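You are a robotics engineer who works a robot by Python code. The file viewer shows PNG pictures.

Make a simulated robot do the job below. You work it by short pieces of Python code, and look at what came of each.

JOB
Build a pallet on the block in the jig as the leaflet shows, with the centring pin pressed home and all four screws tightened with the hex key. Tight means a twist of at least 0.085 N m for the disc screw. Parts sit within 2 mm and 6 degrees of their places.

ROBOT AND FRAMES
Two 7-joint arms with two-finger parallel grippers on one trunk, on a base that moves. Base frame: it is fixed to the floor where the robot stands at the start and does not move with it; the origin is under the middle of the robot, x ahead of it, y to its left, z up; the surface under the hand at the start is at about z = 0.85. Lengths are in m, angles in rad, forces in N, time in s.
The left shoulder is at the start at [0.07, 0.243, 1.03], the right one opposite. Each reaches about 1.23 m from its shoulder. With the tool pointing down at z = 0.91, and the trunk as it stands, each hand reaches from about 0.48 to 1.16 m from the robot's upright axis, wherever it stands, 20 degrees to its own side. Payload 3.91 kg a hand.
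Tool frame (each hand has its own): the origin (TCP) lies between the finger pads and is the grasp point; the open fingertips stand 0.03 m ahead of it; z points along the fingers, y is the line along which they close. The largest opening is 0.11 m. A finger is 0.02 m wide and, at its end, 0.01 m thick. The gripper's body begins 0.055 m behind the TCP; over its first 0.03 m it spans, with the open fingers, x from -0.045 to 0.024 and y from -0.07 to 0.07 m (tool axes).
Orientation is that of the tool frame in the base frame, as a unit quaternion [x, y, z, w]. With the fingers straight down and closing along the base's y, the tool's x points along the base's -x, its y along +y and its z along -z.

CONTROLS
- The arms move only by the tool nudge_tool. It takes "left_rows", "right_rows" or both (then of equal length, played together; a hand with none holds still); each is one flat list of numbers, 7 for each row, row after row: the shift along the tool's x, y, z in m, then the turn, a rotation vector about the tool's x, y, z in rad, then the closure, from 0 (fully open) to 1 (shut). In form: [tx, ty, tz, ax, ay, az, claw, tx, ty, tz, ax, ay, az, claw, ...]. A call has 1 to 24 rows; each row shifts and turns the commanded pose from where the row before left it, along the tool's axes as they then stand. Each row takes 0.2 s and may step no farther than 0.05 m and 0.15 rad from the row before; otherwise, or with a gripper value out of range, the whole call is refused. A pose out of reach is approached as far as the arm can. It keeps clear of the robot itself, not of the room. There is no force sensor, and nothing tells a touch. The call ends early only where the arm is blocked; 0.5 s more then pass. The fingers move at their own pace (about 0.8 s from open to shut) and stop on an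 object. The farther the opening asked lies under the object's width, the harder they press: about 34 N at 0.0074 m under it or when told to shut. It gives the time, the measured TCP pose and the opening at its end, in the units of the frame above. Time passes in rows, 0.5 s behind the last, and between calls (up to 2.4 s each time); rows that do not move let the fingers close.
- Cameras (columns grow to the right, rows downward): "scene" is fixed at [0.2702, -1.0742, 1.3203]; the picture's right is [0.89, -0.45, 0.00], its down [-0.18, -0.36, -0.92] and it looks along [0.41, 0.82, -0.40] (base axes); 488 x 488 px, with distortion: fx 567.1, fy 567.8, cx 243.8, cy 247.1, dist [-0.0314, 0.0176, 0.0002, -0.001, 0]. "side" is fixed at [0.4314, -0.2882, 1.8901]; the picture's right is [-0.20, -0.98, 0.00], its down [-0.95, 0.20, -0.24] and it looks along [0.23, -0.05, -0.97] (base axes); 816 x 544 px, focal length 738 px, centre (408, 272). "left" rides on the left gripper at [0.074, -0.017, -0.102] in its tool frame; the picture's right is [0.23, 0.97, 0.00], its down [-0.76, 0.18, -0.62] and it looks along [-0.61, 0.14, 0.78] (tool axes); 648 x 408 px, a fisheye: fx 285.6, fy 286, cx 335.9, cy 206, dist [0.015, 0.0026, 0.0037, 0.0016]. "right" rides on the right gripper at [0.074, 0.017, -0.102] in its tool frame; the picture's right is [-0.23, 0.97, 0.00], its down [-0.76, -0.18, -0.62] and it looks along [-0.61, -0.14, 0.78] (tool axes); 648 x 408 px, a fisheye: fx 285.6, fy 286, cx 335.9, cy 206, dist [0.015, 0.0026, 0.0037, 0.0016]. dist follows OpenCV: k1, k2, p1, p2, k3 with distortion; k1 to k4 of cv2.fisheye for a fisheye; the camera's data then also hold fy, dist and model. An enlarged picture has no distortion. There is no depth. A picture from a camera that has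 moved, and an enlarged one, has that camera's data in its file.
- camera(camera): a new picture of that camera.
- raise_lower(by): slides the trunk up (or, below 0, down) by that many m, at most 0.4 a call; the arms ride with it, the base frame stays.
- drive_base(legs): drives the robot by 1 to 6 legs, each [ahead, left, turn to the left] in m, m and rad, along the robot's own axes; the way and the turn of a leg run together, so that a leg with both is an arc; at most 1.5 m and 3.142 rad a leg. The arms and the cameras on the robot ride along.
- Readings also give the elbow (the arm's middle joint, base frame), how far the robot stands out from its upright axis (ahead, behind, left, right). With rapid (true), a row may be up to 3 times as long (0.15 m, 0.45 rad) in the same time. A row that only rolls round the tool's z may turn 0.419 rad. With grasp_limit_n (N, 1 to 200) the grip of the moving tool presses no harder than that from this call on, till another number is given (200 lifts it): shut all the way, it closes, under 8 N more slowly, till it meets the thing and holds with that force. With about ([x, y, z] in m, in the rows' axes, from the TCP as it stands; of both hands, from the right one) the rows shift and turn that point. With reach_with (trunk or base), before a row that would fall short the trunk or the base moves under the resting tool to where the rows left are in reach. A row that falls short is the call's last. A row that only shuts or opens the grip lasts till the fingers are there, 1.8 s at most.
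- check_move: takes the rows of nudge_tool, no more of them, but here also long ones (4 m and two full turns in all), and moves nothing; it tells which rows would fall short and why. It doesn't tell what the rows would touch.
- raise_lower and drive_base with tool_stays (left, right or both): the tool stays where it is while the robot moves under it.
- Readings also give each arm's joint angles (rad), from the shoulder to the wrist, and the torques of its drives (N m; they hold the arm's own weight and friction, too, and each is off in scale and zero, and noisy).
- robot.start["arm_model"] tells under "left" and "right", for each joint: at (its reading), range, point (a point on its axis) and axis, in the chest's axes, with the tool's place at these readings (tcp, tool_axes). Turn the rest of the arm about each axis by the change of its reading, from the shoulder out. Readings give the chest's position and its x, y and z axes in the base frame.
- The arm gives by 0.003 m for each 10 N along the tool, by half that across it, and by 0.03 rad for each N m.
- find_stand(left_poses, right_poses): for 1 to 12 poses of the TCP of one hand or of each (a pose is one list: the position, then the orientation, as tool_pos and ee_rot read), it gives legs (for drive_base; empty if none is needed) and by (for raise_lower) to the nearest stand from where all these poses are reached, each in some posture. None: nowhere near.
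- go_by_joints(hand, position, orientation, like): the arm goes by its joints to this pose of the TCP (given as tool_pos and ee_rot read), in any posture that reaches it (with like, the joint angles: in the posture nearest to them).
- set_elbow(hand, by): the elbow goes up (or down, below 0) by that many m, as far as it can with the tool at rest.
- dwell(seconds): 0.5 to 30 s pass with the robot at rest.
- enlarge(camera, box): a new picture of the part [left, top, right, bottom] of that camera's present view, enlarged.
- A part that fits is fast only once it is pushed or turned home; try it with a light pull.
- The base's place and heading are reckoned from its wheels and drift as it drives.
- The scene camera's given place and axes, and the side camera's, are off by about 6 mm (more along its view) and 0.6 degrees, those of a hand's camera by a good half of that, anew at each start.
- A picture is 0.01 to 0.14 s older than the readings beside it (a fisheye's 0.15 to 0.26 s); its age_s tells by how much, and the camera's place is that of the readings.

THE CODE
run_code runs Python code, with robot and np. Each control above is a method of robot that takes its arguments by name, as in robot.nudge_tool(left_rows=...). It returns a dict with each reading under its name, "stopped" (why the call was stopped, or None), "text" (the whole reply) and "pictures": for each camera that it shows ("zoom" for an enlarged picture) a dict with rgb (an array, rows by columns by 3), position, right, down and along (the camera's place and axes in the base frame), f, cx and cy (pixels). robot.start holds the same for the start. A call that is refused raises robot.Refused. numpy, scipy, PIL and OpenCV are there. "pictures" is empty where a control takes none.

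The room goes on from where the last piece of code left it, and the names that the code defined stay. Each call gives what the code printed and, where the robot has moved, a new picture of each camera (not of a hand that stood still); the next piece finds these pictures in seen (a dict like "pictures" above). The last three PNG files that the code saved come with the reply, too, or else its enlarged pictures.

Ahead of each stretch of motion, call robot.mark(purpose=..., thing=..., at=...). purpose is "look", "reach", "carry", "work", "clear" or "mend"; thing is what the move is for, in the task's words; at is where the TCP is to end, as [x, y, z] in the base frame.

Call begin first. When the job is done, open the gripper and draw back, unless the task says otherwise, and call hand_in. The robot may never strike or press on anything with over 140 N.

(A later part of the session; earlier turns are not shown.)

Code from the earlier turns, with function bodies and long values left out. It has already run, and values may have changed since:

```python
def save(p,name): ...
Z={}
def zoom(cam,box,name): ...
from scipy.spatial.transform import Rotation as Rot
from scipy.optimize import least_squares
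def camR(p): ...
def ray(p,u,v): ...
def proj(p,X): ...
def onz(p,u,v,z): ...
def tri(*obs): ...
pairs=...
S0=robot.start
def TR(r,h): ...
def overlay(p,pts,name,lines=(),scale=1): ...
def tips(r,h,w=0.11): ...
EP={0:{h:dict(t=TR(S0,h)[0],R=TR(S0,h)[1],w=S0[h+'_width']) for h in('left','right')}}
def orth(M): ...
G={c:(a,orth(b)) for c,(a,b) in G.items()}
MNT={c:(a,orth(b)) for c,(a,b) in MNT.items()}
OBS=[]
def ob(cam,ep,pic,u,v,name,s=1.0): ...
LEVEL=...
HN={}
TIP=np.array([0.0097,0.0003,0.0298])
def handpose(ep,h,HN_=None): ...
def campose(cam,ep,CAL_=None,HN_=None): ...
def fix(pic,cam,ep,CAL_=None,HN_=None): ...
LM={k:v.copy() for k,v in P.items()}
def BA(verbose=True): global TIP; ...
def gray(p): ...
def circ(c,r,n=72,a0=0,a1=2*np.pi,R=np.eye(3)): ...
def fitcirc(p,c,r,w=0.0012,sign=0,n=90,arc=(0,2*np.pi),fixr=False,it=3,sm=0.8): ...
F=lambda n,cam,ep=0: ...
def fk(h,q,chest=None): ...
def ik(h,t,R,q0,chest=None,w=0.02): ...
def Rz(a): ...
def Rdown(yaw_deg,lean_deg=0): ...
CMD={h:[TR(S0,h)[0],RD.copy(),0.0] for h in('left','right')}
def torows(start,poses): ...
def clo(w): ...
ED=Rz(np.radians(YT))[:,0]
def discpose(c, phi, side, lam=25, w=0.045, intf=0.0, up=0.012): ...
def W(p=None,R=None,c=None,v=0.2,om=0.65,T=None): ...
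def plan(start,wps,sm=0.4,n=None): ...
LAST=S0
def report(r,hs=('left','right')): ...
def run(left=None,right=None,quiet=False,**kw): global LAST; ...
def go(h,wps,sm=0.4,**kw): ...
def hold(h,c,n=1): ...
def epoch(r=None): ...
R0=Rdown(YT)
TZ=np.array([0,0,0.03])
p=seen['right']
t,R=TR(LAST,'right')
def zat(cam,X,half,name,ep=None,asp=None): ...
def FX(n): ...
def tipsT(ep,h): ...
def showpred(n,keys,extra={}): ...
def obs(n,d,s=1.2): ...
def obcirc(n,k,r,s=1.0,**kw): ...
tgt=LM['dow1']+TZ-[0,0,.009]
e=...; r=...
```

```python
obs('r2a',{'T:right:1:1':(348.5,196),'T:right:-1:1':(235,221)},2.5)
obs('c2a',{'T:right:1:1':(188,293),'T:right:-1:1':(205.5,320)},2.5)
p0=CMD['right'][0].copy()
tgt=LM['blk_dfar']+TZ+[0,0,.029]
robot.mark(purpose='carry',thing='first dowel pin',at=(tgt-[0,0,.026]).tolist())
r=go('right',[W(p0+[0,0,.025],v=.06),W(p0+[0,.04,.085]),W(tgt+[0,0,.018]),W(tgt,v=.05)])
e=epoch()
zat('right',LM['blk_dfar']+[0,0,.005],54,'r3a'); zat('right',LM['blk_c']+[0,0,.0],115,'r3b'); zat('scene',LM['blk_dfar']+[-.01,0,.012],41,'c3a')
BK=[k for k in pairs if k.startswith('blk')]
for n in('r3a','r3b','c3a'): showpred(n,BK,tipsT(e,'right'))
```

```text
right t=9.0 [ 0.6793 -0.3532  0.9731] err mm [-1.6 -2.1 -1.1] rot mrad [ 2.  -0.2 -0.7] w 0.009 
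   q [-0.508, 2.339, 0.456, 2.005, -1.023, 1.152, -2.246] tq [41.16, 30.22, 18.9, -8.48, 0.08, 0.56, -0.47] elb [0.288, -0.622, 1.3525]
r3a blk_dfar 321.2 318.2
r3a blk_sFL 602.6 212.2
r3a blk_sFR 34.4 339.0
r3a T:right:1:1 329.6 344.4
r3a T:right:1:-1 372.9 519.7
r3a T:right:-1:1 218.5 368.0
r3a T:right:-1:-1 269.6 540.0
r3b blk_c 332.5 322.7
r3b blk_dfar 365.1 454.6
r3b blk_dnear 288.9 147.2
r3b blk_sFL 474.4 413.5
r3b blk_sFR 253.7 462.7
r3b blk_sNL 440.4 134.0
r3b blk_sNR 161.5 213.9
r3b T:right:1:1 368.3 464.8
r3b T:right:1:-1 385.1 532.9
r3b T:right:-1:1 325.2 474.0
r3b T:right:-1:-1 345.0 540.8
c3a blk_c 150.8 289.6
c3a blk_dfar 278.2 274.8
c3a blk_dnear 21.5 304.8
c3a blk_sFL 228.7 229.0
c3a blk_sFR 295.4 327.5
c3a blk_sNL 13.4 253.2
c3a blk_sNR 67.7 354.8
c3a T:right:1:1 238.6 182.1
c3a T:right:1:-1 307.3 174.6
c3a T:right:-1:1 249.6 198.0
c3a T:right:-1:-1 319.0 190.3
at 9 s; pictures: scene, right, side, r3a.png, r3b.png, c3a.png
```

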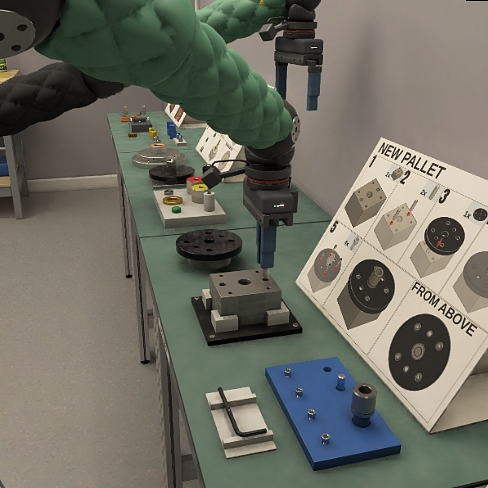

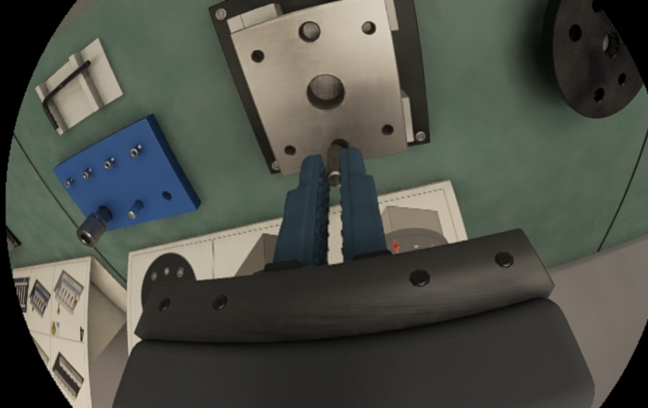

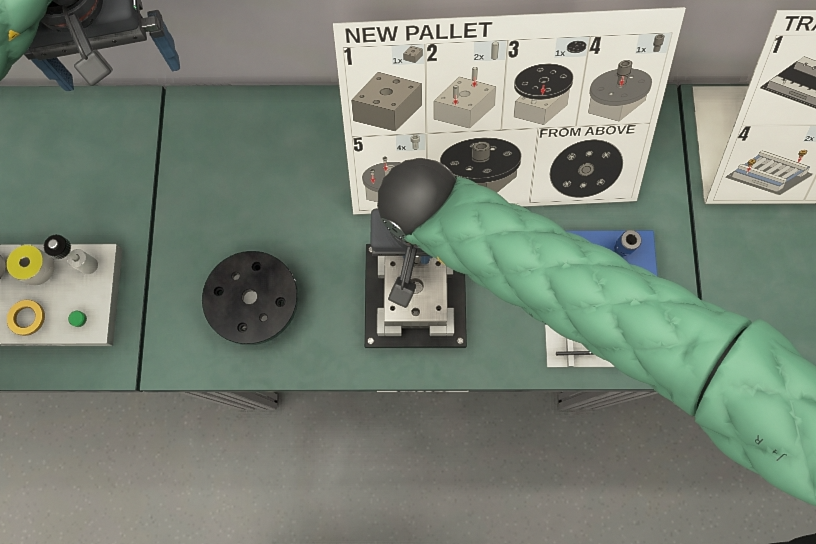

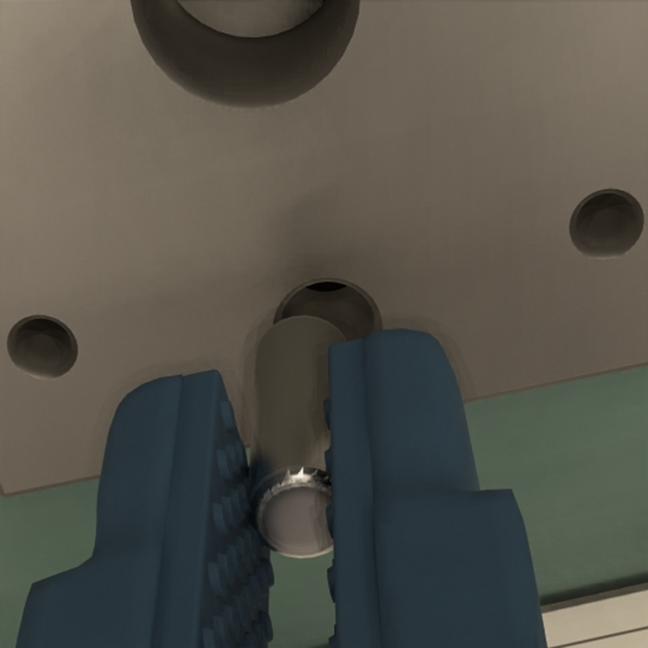

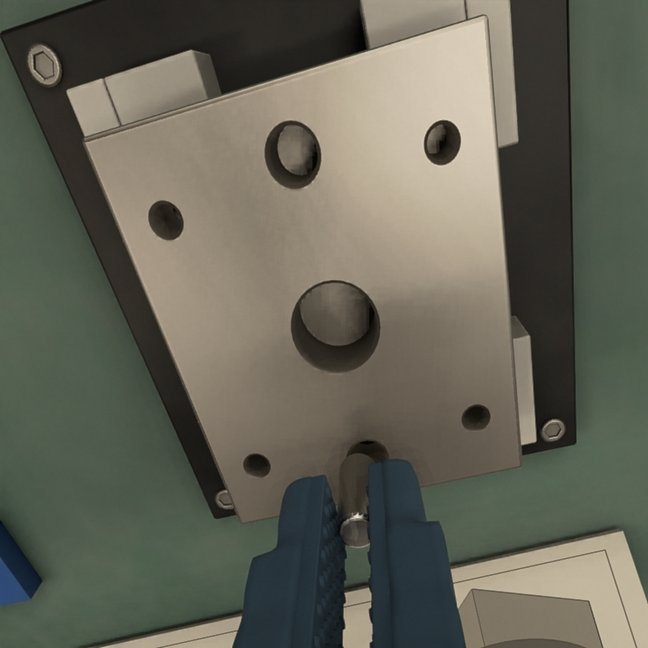

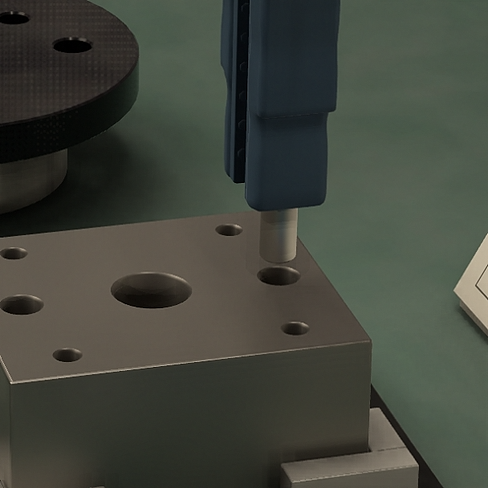

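```python
HR={'blk_c':.011,'blk_dfar':.0059,'blk_dnear':.0059,'blk_sFL':.0038,'blk_sFR':.0038,'blk_sNL':.0038,'blk_sNR':.0038}
# replace hand-picked block points in the first fixed views by fitted ones
Z['s_block'].update(cam='side',ep=0); Z['c_block'].update(cam='scene',ep=0)
OBS[:]=[o for o in OBS if not(o[0]=='side' and o[5] in HR)]
for k in HR: obcirc('s_block',k,HR[k],0.6,sign=1)
for k in HR:
    if k!='blk_dfar': obcirc('r3b',k,HR[k],0.8,sign=1,w=.0018)
for k in('blk_sFL','blk_sFR'): obcirc('r3a',k,HR[k],1.2,sign=1,w=.0018)
obs('r3a',{'T:right:1:1':(329.5,344.5),'T:right:-1:1':(219,369)},2.5)
obs('c3a',{'T:right:1:1':(236.5,183),'T:right:-1:1':(246.5,199)},2.5)
s=BA()
for k in HR: print(k,LM[k])
ht,hR=handpose(e,'right'); print(ht,(ht-CMD['right'][0])*1000)
def cyl(c0,c1,r,n=40):
    c0=np.array(c0);c1=np.array(c1); a=(c1-c0)/np.linalg.norm(c1-c0); u=np.cross(a,[1,0.01,0]);u/=np.linalg.norm(u); B=np.c_[u,np.cross(a,u),a]
    return [circ(c0,r,n,R=B),circ(c1,r,n,R=B)]
def T2W(ep,h,x): t,R=handpose(ep,h); return t+R@np.array(x)
def W2T(ep,h,X): t,R=handpose(ep,h); return R.T@(np.array(X)-t)
for n in('r3a','c3a'):
    overlay(FX(n),[],n+'o.png',cyl(T2W(e,'right',[-.0005,0,.022]),T2W(e,'right',[-.0005,0,.052]),.005)+[circ(LM['blk_dfar'],.0059)],scale=2)
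```

```text
s_block blk_c d mm [-0.02 -0.03] r 10.95 e 0.042 (np.float64(408.6), np.float64(228.2))
s_block blk_dfar d mm [-0.06  0.  ] r 5.92 e 0.039 (np.float64(408.1), np.float64(106.0))
s_block blk_dnear d mm [-0.07  0.04] r 5.91 e 0.024 (np.float64(409.0), np.float64(352.4))
s_block blk_sFL d mm [-0.06 -0.03] r 3.8 e 0.033 (np.float64(300.1), np.float64(123.0))
s_block blk_sFR d mm [-0.24  0.01] r 3.78 e 0.036 (np.float64(516.2), np.float64(122.5))
s_block blk_sNL d mm [-0.07 -0.08] r 3.78 e 0.039 (np.float64(299.2), np.float64(335.2))
s_block blk_sNR d mm [-0.22 -0.11] r 3.79 e 0.037 (np.float64(518.7), np.float64(334.7))
r3b blk_c d mm [1.59 0.07] r 10.9 e 0.038 (np.float64(335.7), np.float64(328.7))
r3b blk_dnear d mm [1.65 0.06] r 5.9 e 0.019 (np.float64(293.0), np.float64(155.8))
r3b blk_sFL d mm [1.46 0.  ] r 3.77 e 0.043 (np.float64(476.1), np.float64(418.2))
r3b blk_sFR d mm [1.27 0.3 ] r 3.76 e 0.047 (np.float64(257.0), np.float64(466.0))
r3b blk_sNL d mm [ 1.6  -0.17] r 3.81 e 0.017 (np.float64(442.3), np.float64(143.0))
r3b blk_sNR d mm [1.5 0.1] r 3.82 e 0.022 (np.float64(166.0), np.float64(220.8))
r3a blk_sFL d mm [ 1.44 -0.03] r 3.85 e 0.018 (np.float64(606.7), np.float64(224.4))
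r3a blk_sFR d mm [1.23 0.3 ] r 3.84 e 0.018 (np.float64(42.6), np.float64(347.2))
rms 0.3195538885888609 tip [0.0097 0.0007 0.03  ]
side [ 0.0009 -0.001   0.003  -0.001   0.0016  0.0024]
scene [ 0.0037  0.0045  0.0052 -0.0064  0.0097  0.0005]
left [-0.0007 -0.0002  0.0004  0.0015 -0.     -0.0054]
right [ 0.0011  0.0006 -0.0014  0.0011  0.0013  0.0016]
(0, 'left') [ 0.0003 -0.0005  0.0001 -0.0004 -0.0001  0.0001]
(0, 'right') [-0.0002  0.0003  0.0001  0.0002 -0.0007 -0.0007]
(1, 'right') [ 0.0006  0.0002 -0.0004 -0.0004 -0.      0.0026]
(2, 'right') [ 0.0001 -0.0001 -0.     -0.     -0.      0.    ]
(3, 'right') [-0.001  -0.      0.0001 -0.0001  0.0006 -0.0001]
blk_c [ 0.6462 -0.3436  0.9151]
blk_dfar [ 0.6814 -0.351   0.9151]
blk_dnear [ 0.6111 -0.3363  0.9151]
blk_sFL [ 0.6829 -0.3197  0.9151]
blk_sFR [ 0.6702 -0.3803  0.9151]
blk_sNL [ 0.6223 -0.307   0.9151]
blk_sNR [ 0.6096 -0.3676  0.9151]
[ 0.6783 -0.3532  0.9732] [-2.6949 -2.1397 -0.9941]
at 9 s; pictures: r3ao.png, c3ao.png
```

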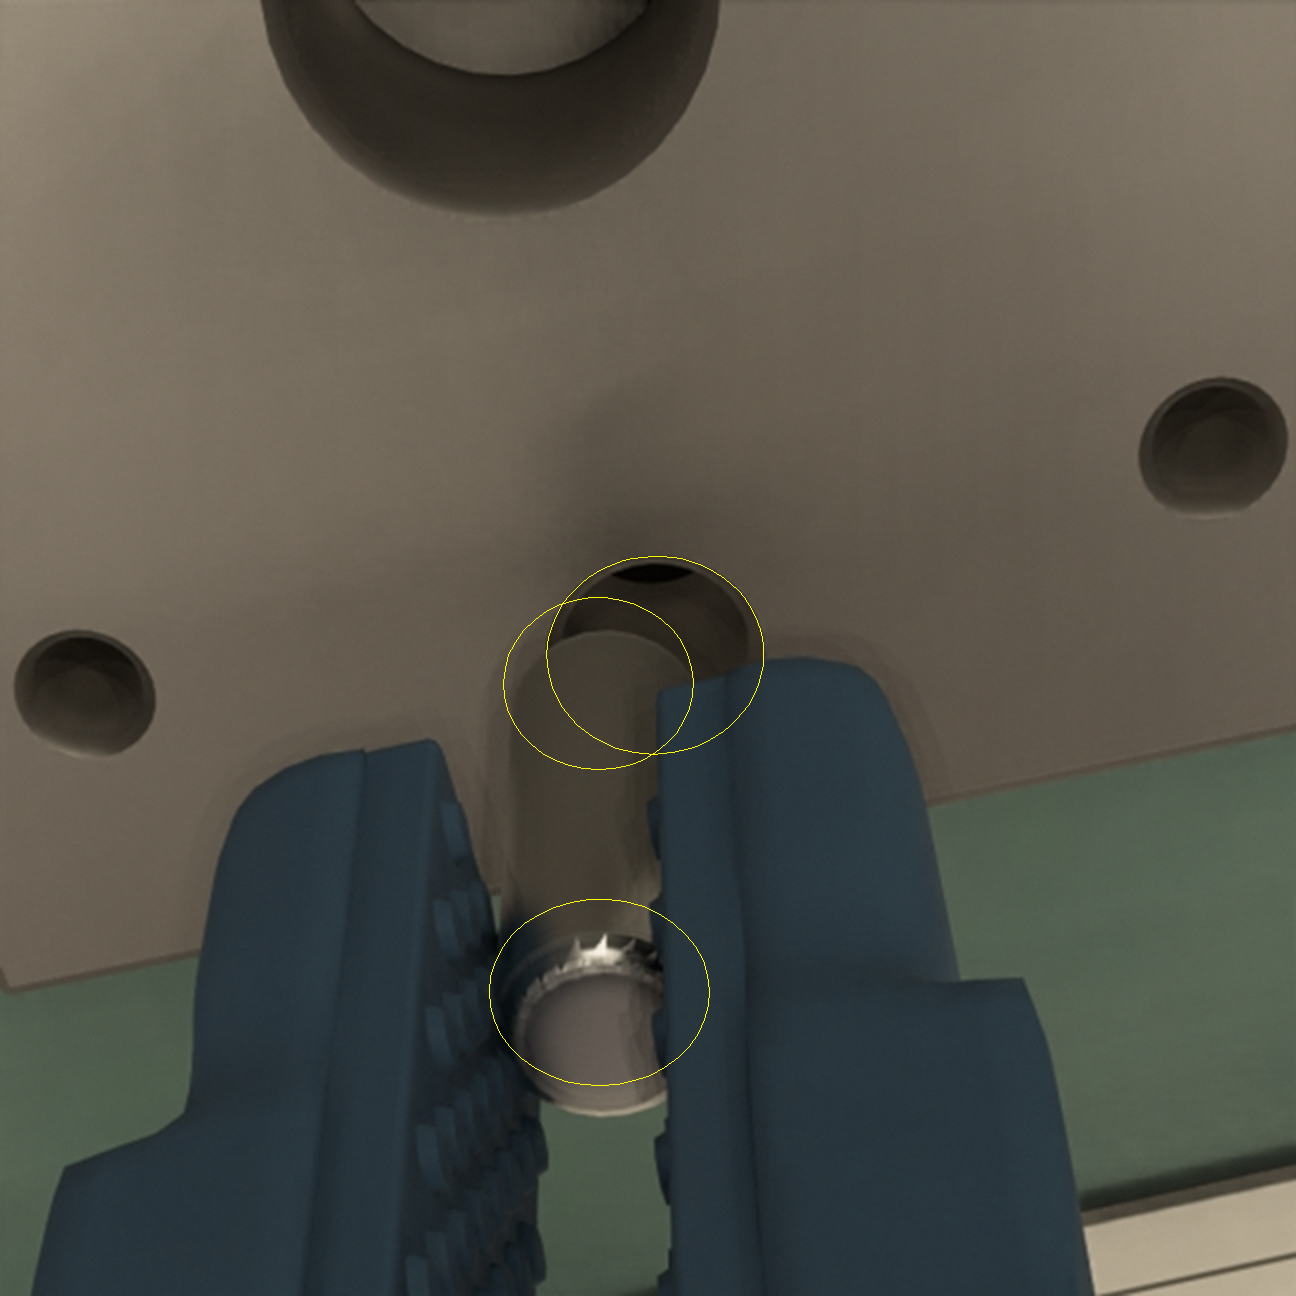

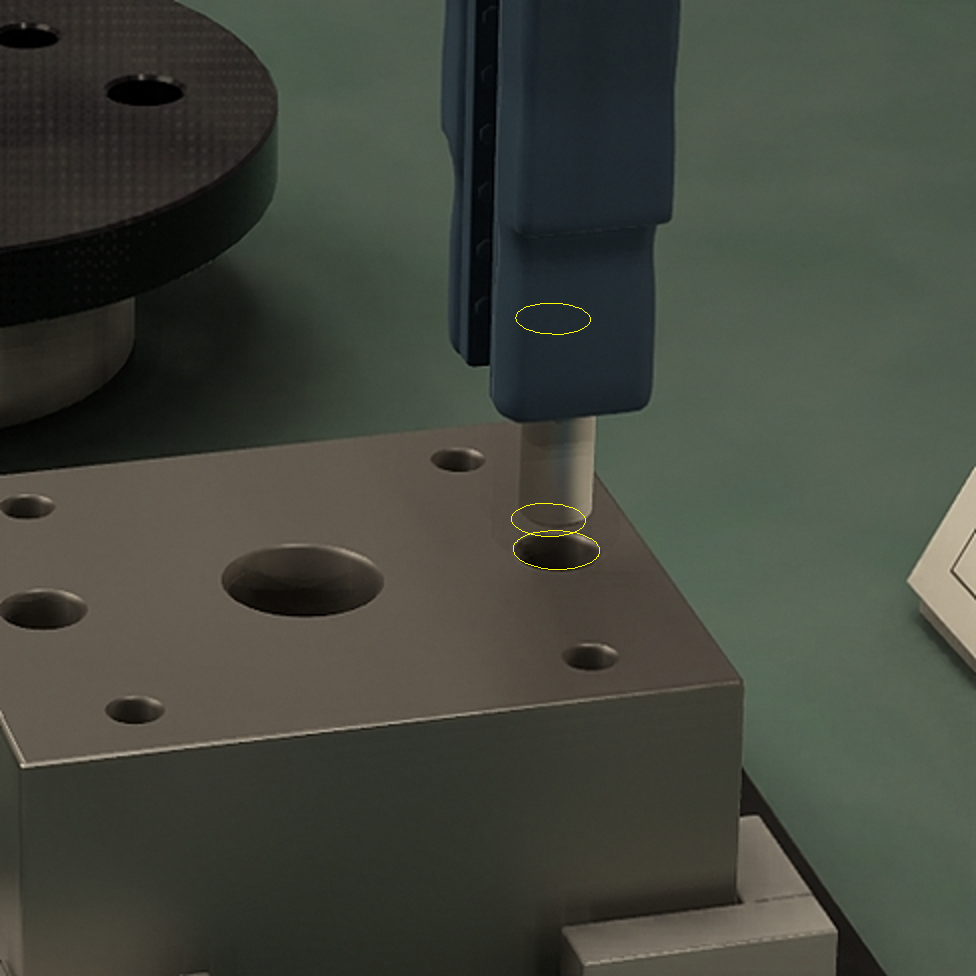

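```python
OFF=handpose(e,'right')[0]-CMD['right'][0]   # true minus commanded
tipT=np.array([-.0015,0,.0505])
def cmdfor(X,tipT,R=None): return np.array(X)-(R0 if R is None else R)@tipT-OFF
H=LM['blk_dfar']
robot.mark(purpose='carry',thing='first dowel pin',at=(H-R0@tipT-[0,0,.019]).tolist())
r=go('right',[W(cmdfor(H+[0,0,.003],tipT),v=.02),W(cmdfor(H-[0,0,.004],tipT),v=.015),W(cmdfor(H-[0,0,.019],tipT),v=.03)])
e=epoch()
zat('right',LM['blk_dfar']+[-.008,0,.0],75,'r4a'); zat('scene',LM['blk_dfar']+[-.01,0,.012],41,'c4a')
for n in('r4a','c4a'): showpred(n,BK,tipsT(e,'right'))
```

```text
right t=11.2 [ 0.682  -0.3499  0.9453] err mm [-0.6 -1.3 -2.3] rot mrad [-3.8  2.4 -0.7] w 0.009 
   q [-0.546, 2.349, 0.449, 2.012, -1.049, 1.114, -2.229] tq [40.44, 30.44, 19.51, -6.28, 0.71, -0.22, -0.43] elb [0.3021, -0.6168, 1.3457]
r4a blk_c 282.9 131.5
r4a blk_dfar 355.6 394.5
r4a blk_sFL 581.5 314.3
r4a blk_sFR 125.9 408.3
r4a T:right:1:1 386.3 324.1
r4a T:right:1:-1 416.6 446.8
r4a T:right:-1:1 308.0 340.7
r4a T:right:-1:-1 343.9 461.1
c4a blk_c 144.9 289.6
c4a blk_dfar 272.0 274.9
c4a blk_dnear 15.6 304.7
c4a blk_sFL 222.7 229.1
c4a blk_sFR 288.5 327.5
c4a blk_sNL 7.8 253.3
c4a blk_sNR 61.4 354.8
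c4a T:right:1:1 232.6 268.3
c4a T:right:1:-1 300.2 260.6
c4a T:right:-1:1 243.6 284.7
c4a T:right:-1:-1 311.7 276.8
at 11 s; pictures: scene, right, side, r4a.png, c4a.png
```

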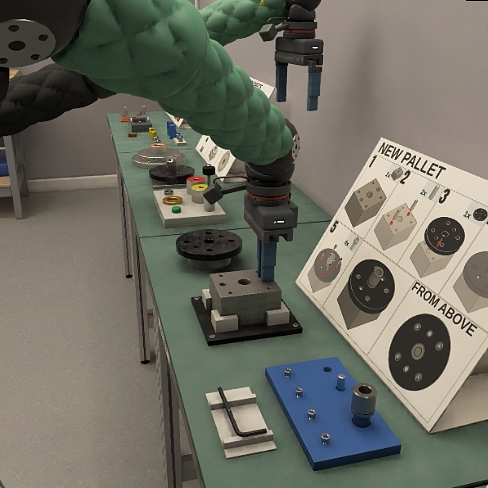

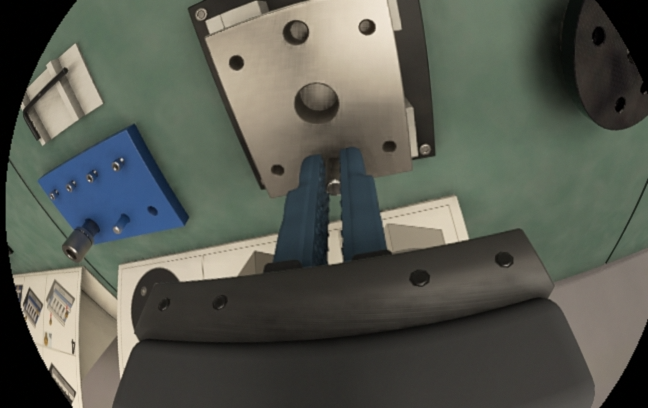

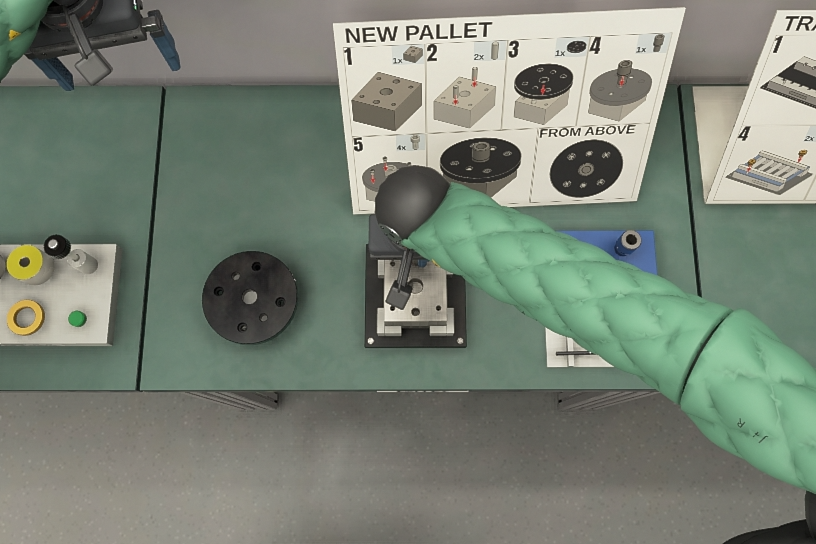

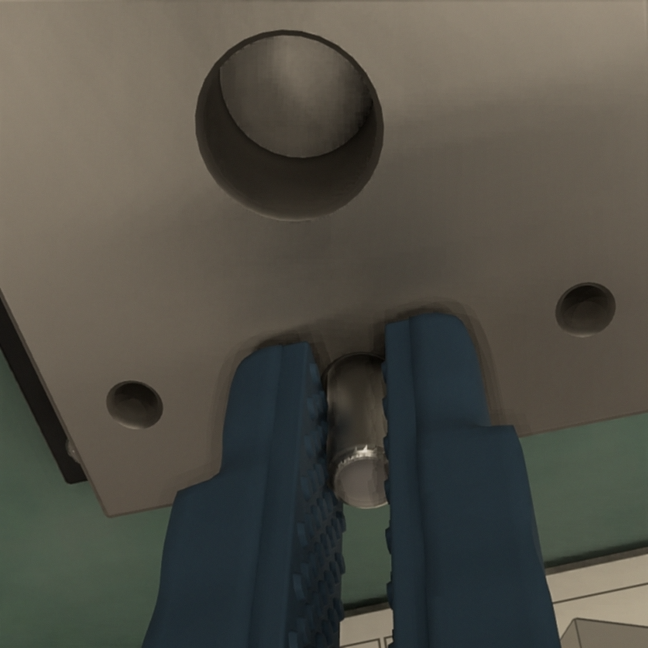

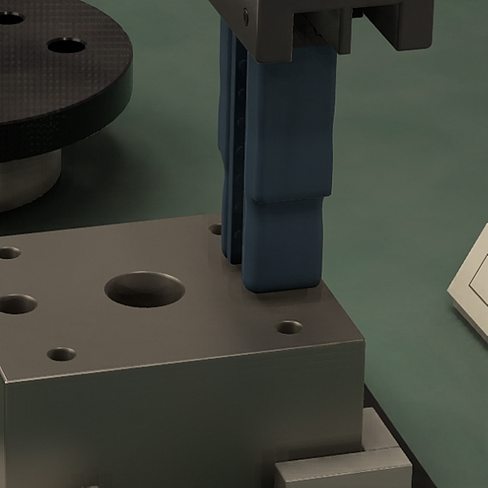

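```python
def locate(ep,h,verbose=True):
    sel=[o for o in OBS if o[1]==ep and ((o[0]==h and not o[5].startswith('T:')) or (o[0] in G and o[5].startswith('T:'+h)))]
    def res(x):
        H={(ep,h):x}; r=[]
        for cam,_,pic,u,v,n,s in sel:
            t,R=campose(cam,ep,None,H)
            if n.startswith('T:'):
                _,_,sy,sx=n.split(':'); ht,hR=handpose(ep,h,H); X=ht+hR@np.array([float(sx)*TIP[0],float(sy)*(EP[ep][h]['w']/2+TIP[1]),TIP[2]])
            else: X=LM[n]
            c=R@(X-t); r+=[(pic['cx']+pic['f']*c[0]/c[2]-u)/s,(pic['cy']+pic['f']*c[1]/c[2]-v)/s]
        return np.r_[r,x[:3]/0.0009,x[3:]/0.003]
    s=least_squares(res,np.zeros(6),x_scale=.001,loss='soft_l1',f_scale=2); HN[(ep,h)]=s.x
    t,R=handpose(ep,h); c=EP[ep][h]['cmd']; off=t-c[0]
    if verbose: print('locate',ep,h,t,'vs reading',(s.x*1000).round(1),'off',(off*1000).round(2),'rot',(Rot.from_matrix(R@c[1].T).as_rotvec()*1000).round(1),'rms',np.sqrt((s.fun[:-6]**2).mean()).round(2))
    return off
for k in('blk_c','blk_sFL','blk_sFR'): obcirc('r4a',k,HR[k],1.0,sign=1,w=.002)
obs('c4a',{'T:right:1:1':(231.5,264.5),'T:right:-1:1':(242.5,281)},2.5)
locate(e,'right')
p0=CMD['right'][0].copy()
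robot.mark(purpose='clear',thing='first dowel pin',at=(p0+[0,0,.03]).tolist())
run(right=hold('right',clo(.024)),quiet=True)
tgt=LM['dow2']+TZ-[0,0,.009]; OFF=np.array([0,-.0003,-.0004])
robot.mark(purpose='reach',thing='second dowel pin',at=tgt.tolist())
r=go('right',[W(p0+[0,0,.025],v=.08),W(p0+[0,-.06,.035]),W(tgt-OFF+[0,.03,.05]),W(tgt-OFF+[0,0,.028],v=.15),W(tgt-OFF,v=.05)])
if np.linalg.norm(TR(r,'right')[0]-tgt)<0.003:
    r=run(right=hold('right',clo(.003),1))
e=epoch()
zat('right',LM['dow2']+[-.015,0,-.005],85,'r5a'); zat('scene',LM['blk_dfar']+[-.02,0,.0],41,'c5a'); zat('side',LM['blk_c'],46,'s5a')
showpred('r5a',pairs,tipsT(e,'right'))
```

```text
r4a blk_c d mm [0.21 0.79] r 10.82 e 0.031 (np.float64(289.8), np.float64(130.2))
r4a blk_sFL d mm [-0.38  0.67] r 3.8 e 0.024 (np.float64(585.5), np.float64(309.9))
r4a blk_sFR d mm [0.09 1.35] r 3.8 e 0.02 (np.float64(134.7), np.float64(405.3))
locate 4 right [ 0.6814 -0.3505  0.9468] vs reading [-0.6 -0.6  1.5  0.4 -0.1 -2.8] off [-1.2  -1.96 -0.82] rot [-3.4  2.3 -3.5] rms 0.31
right t=15.0 [ 0.6657 -0.5863  0.9037] err mm [ 0.7 -0.9 -1.1] rot mrad [-1.6  4.2 -0.7] w 0.0235 
   q [-0.386, 2.032, 0.209, 1.866, -1.216, 1.255, -2.559] tq [34.06, 50.73, 22.91, -5.22, -0.09, 0.67, -0.43] elb [0.1968, -0.7236, 1.2463]
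right t=15.5 [ 0.6654 -0.5862  0.9035] err mm [ 0.4 -0.8 -1.3] rot mrad [-1.6  4.2 -0.7] w 0.0089 
   q [-0.386, 2.03, 0.208, 1.866, -1.216, 1.255, -2.559] tq [35.84, 50.78, 22.56, -5.79, 0.07, 0.59, -0.41] elb [0.1968, -0.7236, 1.2463]
r5a dow2 374.4 451.6
r5a sc2 264.4 4.3
r5a T:right:1:1 390.9 358.4
r5a T:right:1:-1 416.9 463.7
r5a T:right:-1:1 324.4 372.6
r5a T:right:-1:-1 355.1 475.8
at 16 s; pictures: scene, right, side, r5a.png, c5a.png, s5a.png
```

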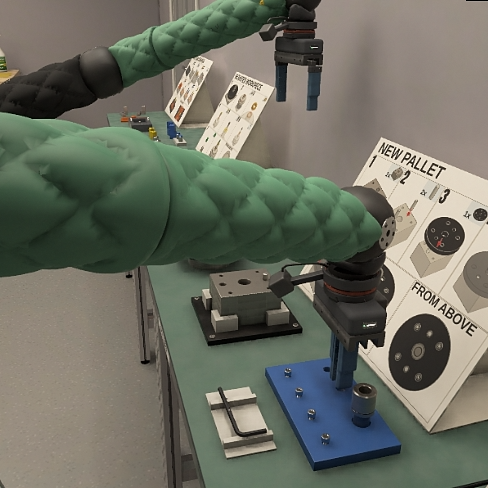

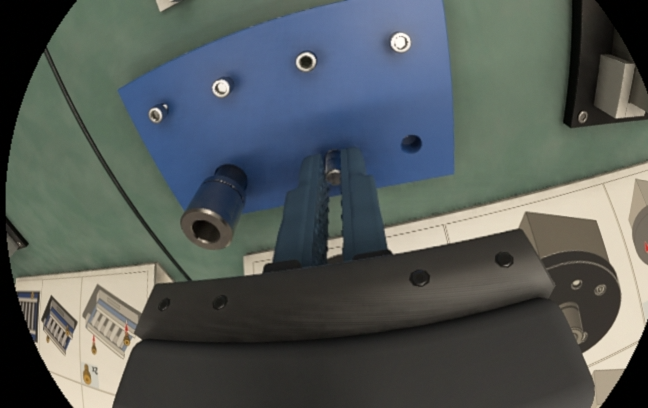

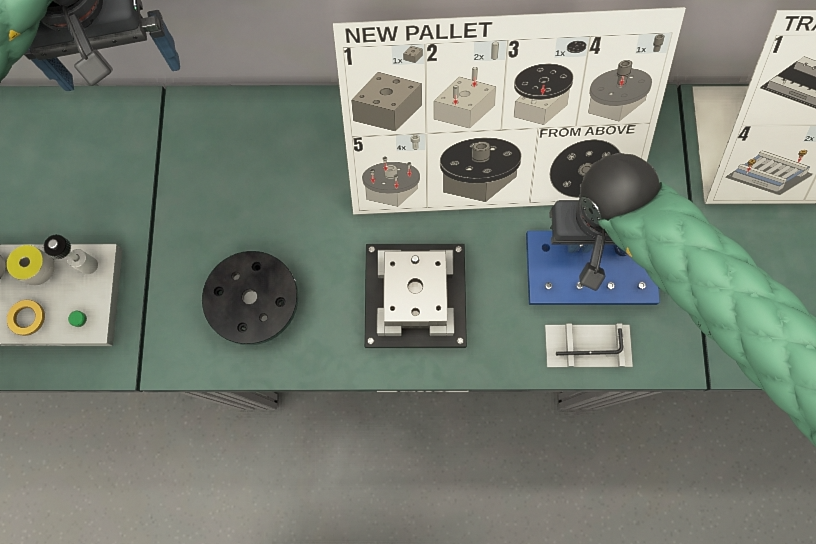

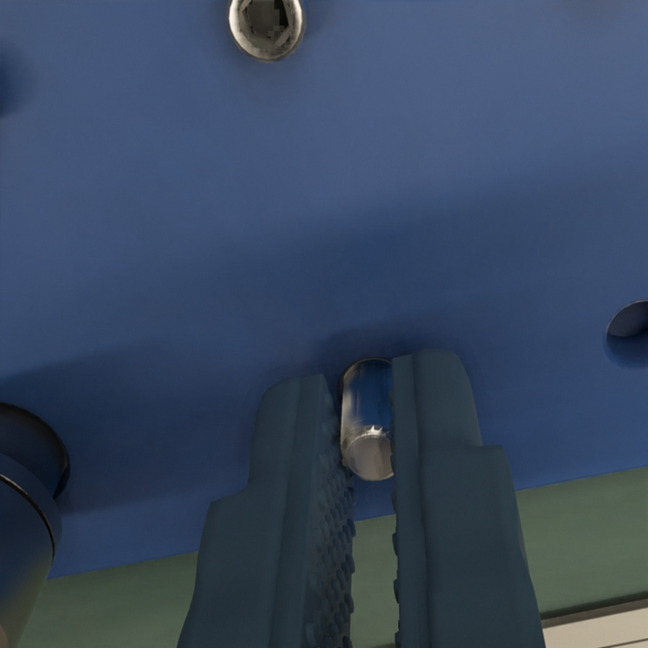

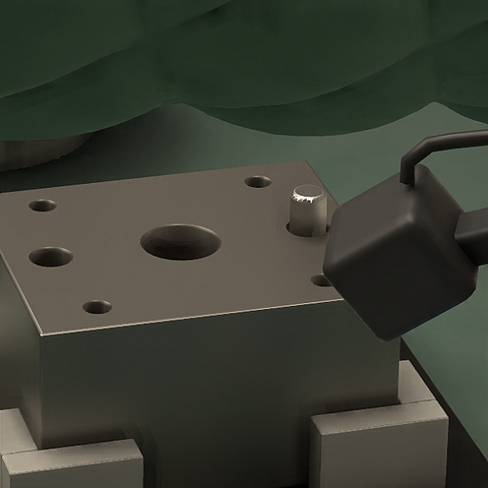

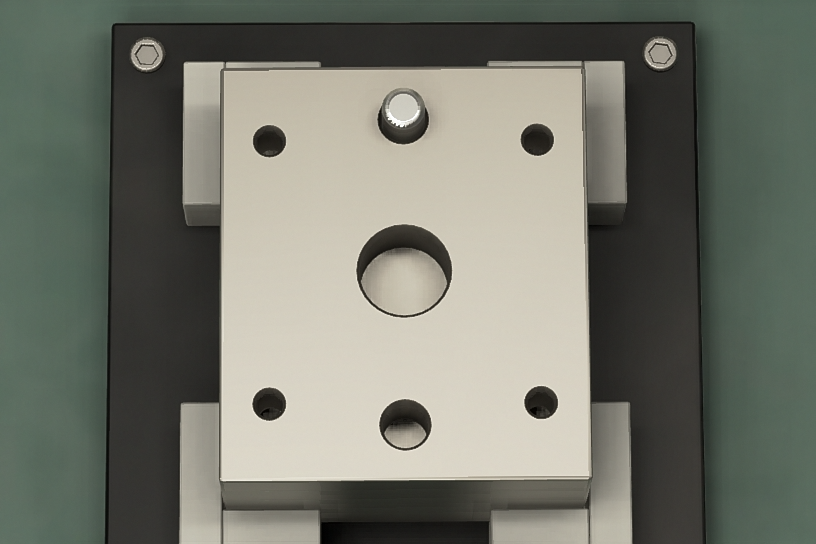

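```python
s5=FX('s5a'); c5=FX('c5a')
for k in HR:
    if k!='blk_dfar':
        c,rr,er=fitcirc(s5,LM[k],HR[k],sign=1); print(k,((c-LM[k])*1000).round(2))
X,er=tri((s5,403.5,106),(c5,308.5,191)); print('dowel top',X,X-LM['blk_dfar'],er)
for k,rr in(('blk_dnear',.0052),('blk_c',.0103)):
    for dep in(.016,.018,.02,.022,.024):
        print(k,dep,proj(s5,LM[k]+ED*rr-[0,0,dep])[0].round(1),end='; ')
    print()
g=gray(s5); print(g[412:432,405].round()); print(g[240:256,404].round())
p0=CMD['right'][0].copy()
H=LM['blk_dnear']; tipT=np.array([0,0,.0505]); OFF=np.array([-.002,-.0021,-.001])
tgt=cmdfor(H+[0,0,.005],tipT)
robot.mark(purpose='carry',thing='second dowel pin',at=(H-R0@tipT-[0,0,.019]).tolist())
r=go('right',[W(p0+[0,0,.025],v=.06),W(p0+[-.01,.05,.085]),W(tgt+[0,0,.02]),W(tgt,v=.05)])
e=epoch()
zat('right',LM['blk_dnear']+[.01,0,.0],85,'r6a'); zat('scene',LM['blk_dnear']+[.02,0,.012],41,'c6a')
for n in('r6a','c6a'): showpred(n,BK,tipsT(e,'right'))
```

```text
blk_c [0.08 0.32 0.  ]
blk_dnear [0.01 0.22 0.  ]
blk_sFL [-0.08  0.45  0.  ]
blk_sFR [0.17 0.36 0.  ]
blk_sNL [-0.09  0.27  0.  ]
blk_sNR [0.1  0.17 0.  ]
dowel top [ 0.6817 -0.3506  0.9259] [0.0003 0.0004 0.0108] [0.0002 0.0002]
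blk_dnear 0.016 [405.6 415.5]; blk_dnear 0.018 [405.6 417.1]; blk_dnear 0.02 [405.5 418.7]; blk_dnear 0.022 [405.4 420.4]; blk_dnear 0.024 [405.3 422. ]; 
blk_c 0.016 [404.9 243. ]; blk_c 0.018 [404.8 244.9]; blk_c 0.02 [404.7 246.9]; blk_c 0.022 [404.7 248.8]; blk_c 0.024 [404.6 250.7]; 
[ 39.  35.  29.  27.  22.  19.  25.  15.  27.  23.  32.  26.  47.  54.  64.  80.  86. 104. 116. 134.]
[ 38.  36.  33.  31.  29.  26.  24.  41.  79.  75.  83.  93.  97. 114. 125. 140.]
right t=18.6 [ 0.6131 -0.3345  0.9692] err mm [ 0.  -0.3 -2.4] rot mrad [-3.2  8.4 -0.7] w 0.0085 
   q [-0.421, 2.302, 0.428, 2.159, -1.051, 1.143, -2.149] tq [36.95, 33.21, 18.57, -7.93, 0.09, 0.63, -0.41] elb [0.2542, -0.6353, 1.3553]
r6a blk_c 342.5 463.3
r6a blk_dfar 377.3 594.5
r6a blk_dnear 298.9 299.0
r6a blk_sFL 518.0 553.4
r6a blk_sFR 233.9 601.6
r6a blk_sNL 481.0 287.6
r6a blk_sNR 139.0 359.3
r6a T:right:1:1 329.0 312.8
r6a T:right:1:-1 355.6 419.7
r6a T:right:-1:1 264.0 326.6
r6a T:right:-1:-1 295.2 431.6
c6a blk_c 305.9 283.8
c6a blk_dfar 433.0 269.1
c6a blk_dnear 176.6 298.9
c6a blk_sFL 383.7 223.3
c6a blk_sFR 449.5 321.7
c6a blk_sNL 168.8 247.5
c6a blk_sNR 222.4 349.0
c6a T:right:1:1 139.5 210.0
c6a T:right:1:-1 210.3 202.8
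c6a T:right:-1:1 147.7 225.6
c6a T:right:-1:-1 219.1 218.2
at 19 s; pictures: scene, right, side, r6a.png, c6a.png
```

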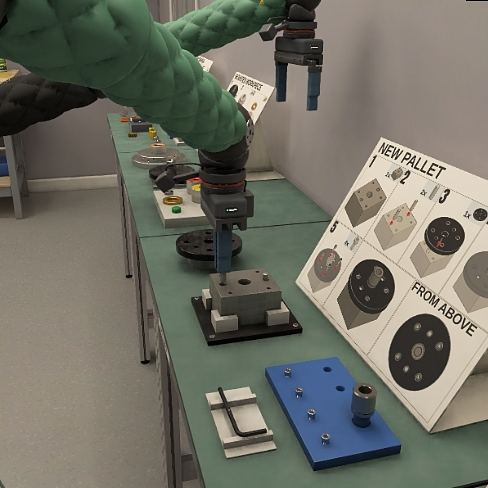

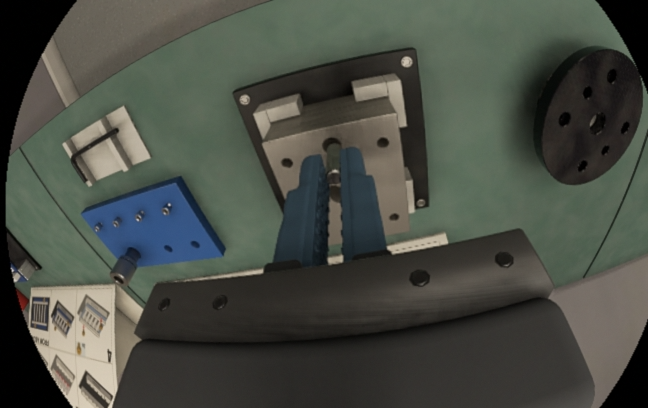

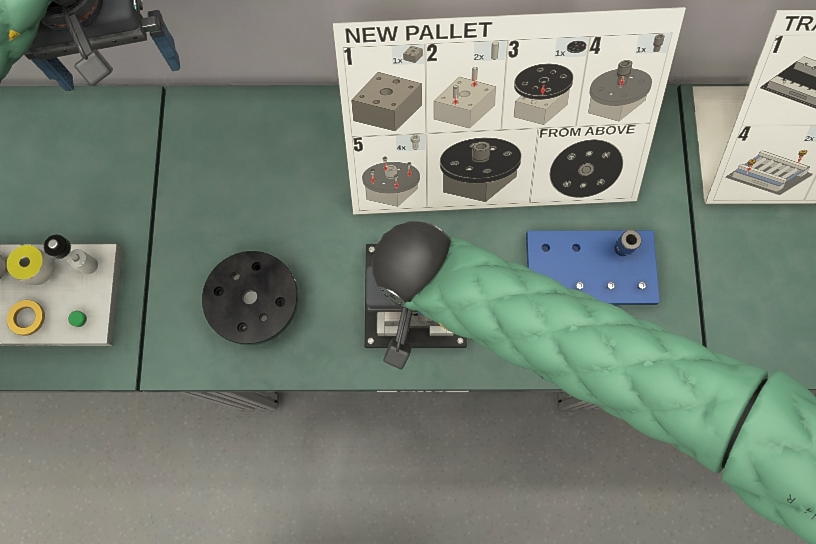

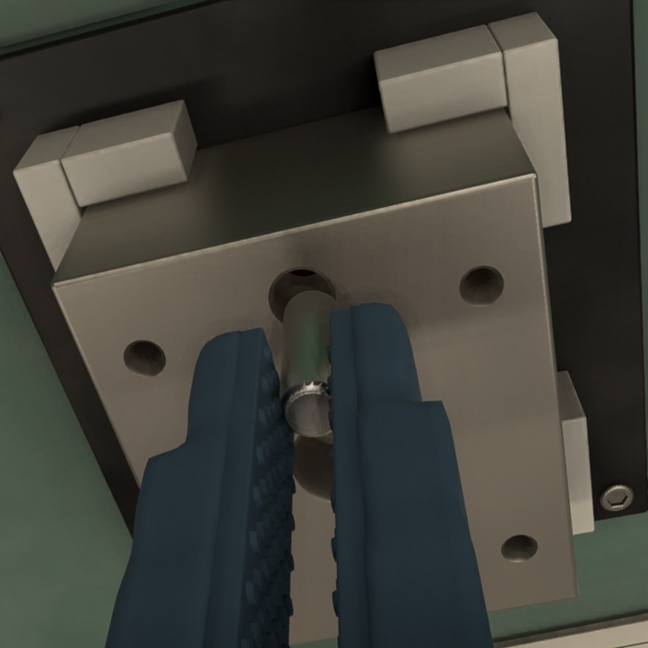

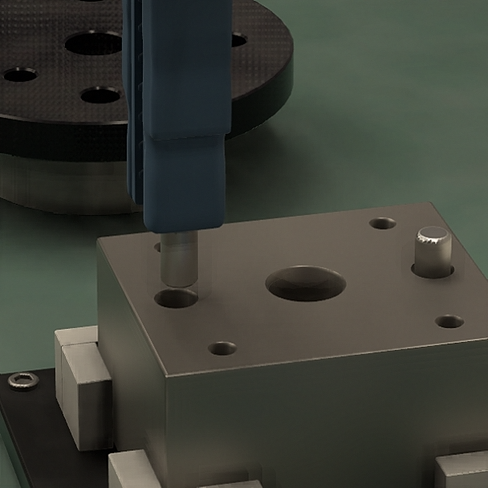

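```python
r3=FX('r3a')
for dep in(.017,.018,.019,.02,.021,.022,.024): 
    q=proj(r3,circ(LM['blk_dfar']-[0,0,dep],.0052)); print(dep,q[q[:,1].argmax()].round(1),end='; ')
print(); print(gray(r3)[276:298,326].round())
# the block's present pose: new landmark names, so old pictures stay valid
def newblock(pic,keys,tag=None,z=None,radii=HR):
    A=np.array([LM[k][:2] for k in keys]); B=np.array([fitcirc(pic,LM[k],radii[k],sign=1)[0][:2] for k in keys])
    a,b=A.mean(0),B.mean(0); U,_,V=np.linalg.svd((B-b).T@(A-a)); Q=U@V
    print('shift mm',((b-a)*1000).round(2),'rot deg',np.degrees(np.arctan2(Q[1,0],Q[0,0])).round(2))
    return Q,a,b
Q,a,b=newblock(s5,[k for k in HR if k!='blk_dfar'])
for k in list(HR):
    LM['o_'+k]=LM[k].copy(); LM[k]=np.r_[Q@(LM[k][:2]-a)+b,LM[k][2]]
OBS[:]=[o[:5]+(('o_'+o[5]) if o[5] in HR else o[5],)+o[6:] for o in OBS if o[1]!=4]
LEVEL[0]=['o_'+k for k in HR]
for k in('blk_sNL','blk_sNR','blk_sFL'): obcirc('r6a',k,HR[k],0.8,sign=1,w=.002)
obs('c6a',{'T:right:1:1':(137,206),'T:right:-1:1':(144.5,222)},2.5)
OFF=locate(e,'right')
zat('right',LM['blk_dnear']+[0,0,.0],54,'r6b')
tipT=np.array([-.001,0,.0505])
for n in('r6b','c6a'):
    overlay(FX(n),[],n+'o.png',cyl(T2W(e,'right',tipT-[0,0,.0288]),T2W(e,'right',tipT-[0,0,.0012]),.005)+[circ(LM['blk_dnear'],.0059)],scale=2)
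```

```text
0.017 [324.5 302.9]; 0.018 [324.4 299.1]; 0.019 [324.3 295.4]; 0.02 [324.2 291.7]; 0.021 [324.  288.1]; 0.022 [323.9 284.5]; 0.024 [323.7 277.3]; 
[65. 60. 50. 54. 65. 40.  9.  2.  3.  4.  3.  4.  4.  3.  4. 12. 25. 28. 25. 26. 28. 30.]
shift mm [0.03 0.3 ] rot deg 0.19
r6a blk_sNL d mm [-0.11 -0.05] r 3.77 e 0.025 (np.float64(481.7), np.float64(286.3))
r6a blk_sNR d mm [0.21 0.82] r 3.76 e 0.026 (np.float64(144.8), np.float64(358.7))
r6a blk_sFL d mm [-1.1   0.23] r 3.73 e 0.056 (np.float64(519.4), np.float64(548.6))
locate 6 right [ 0.6122 -0.3345  0.971 ] vs reading [-0.9  0.   1.8  0.6 -1.9 -0.8] off [-0.9  -0.31 -0.65] rot [-2.6  6.5 -1.4] rms 0.6
at 19 s; pictures: r6b.png, r6bo.png, c6ao.png
```

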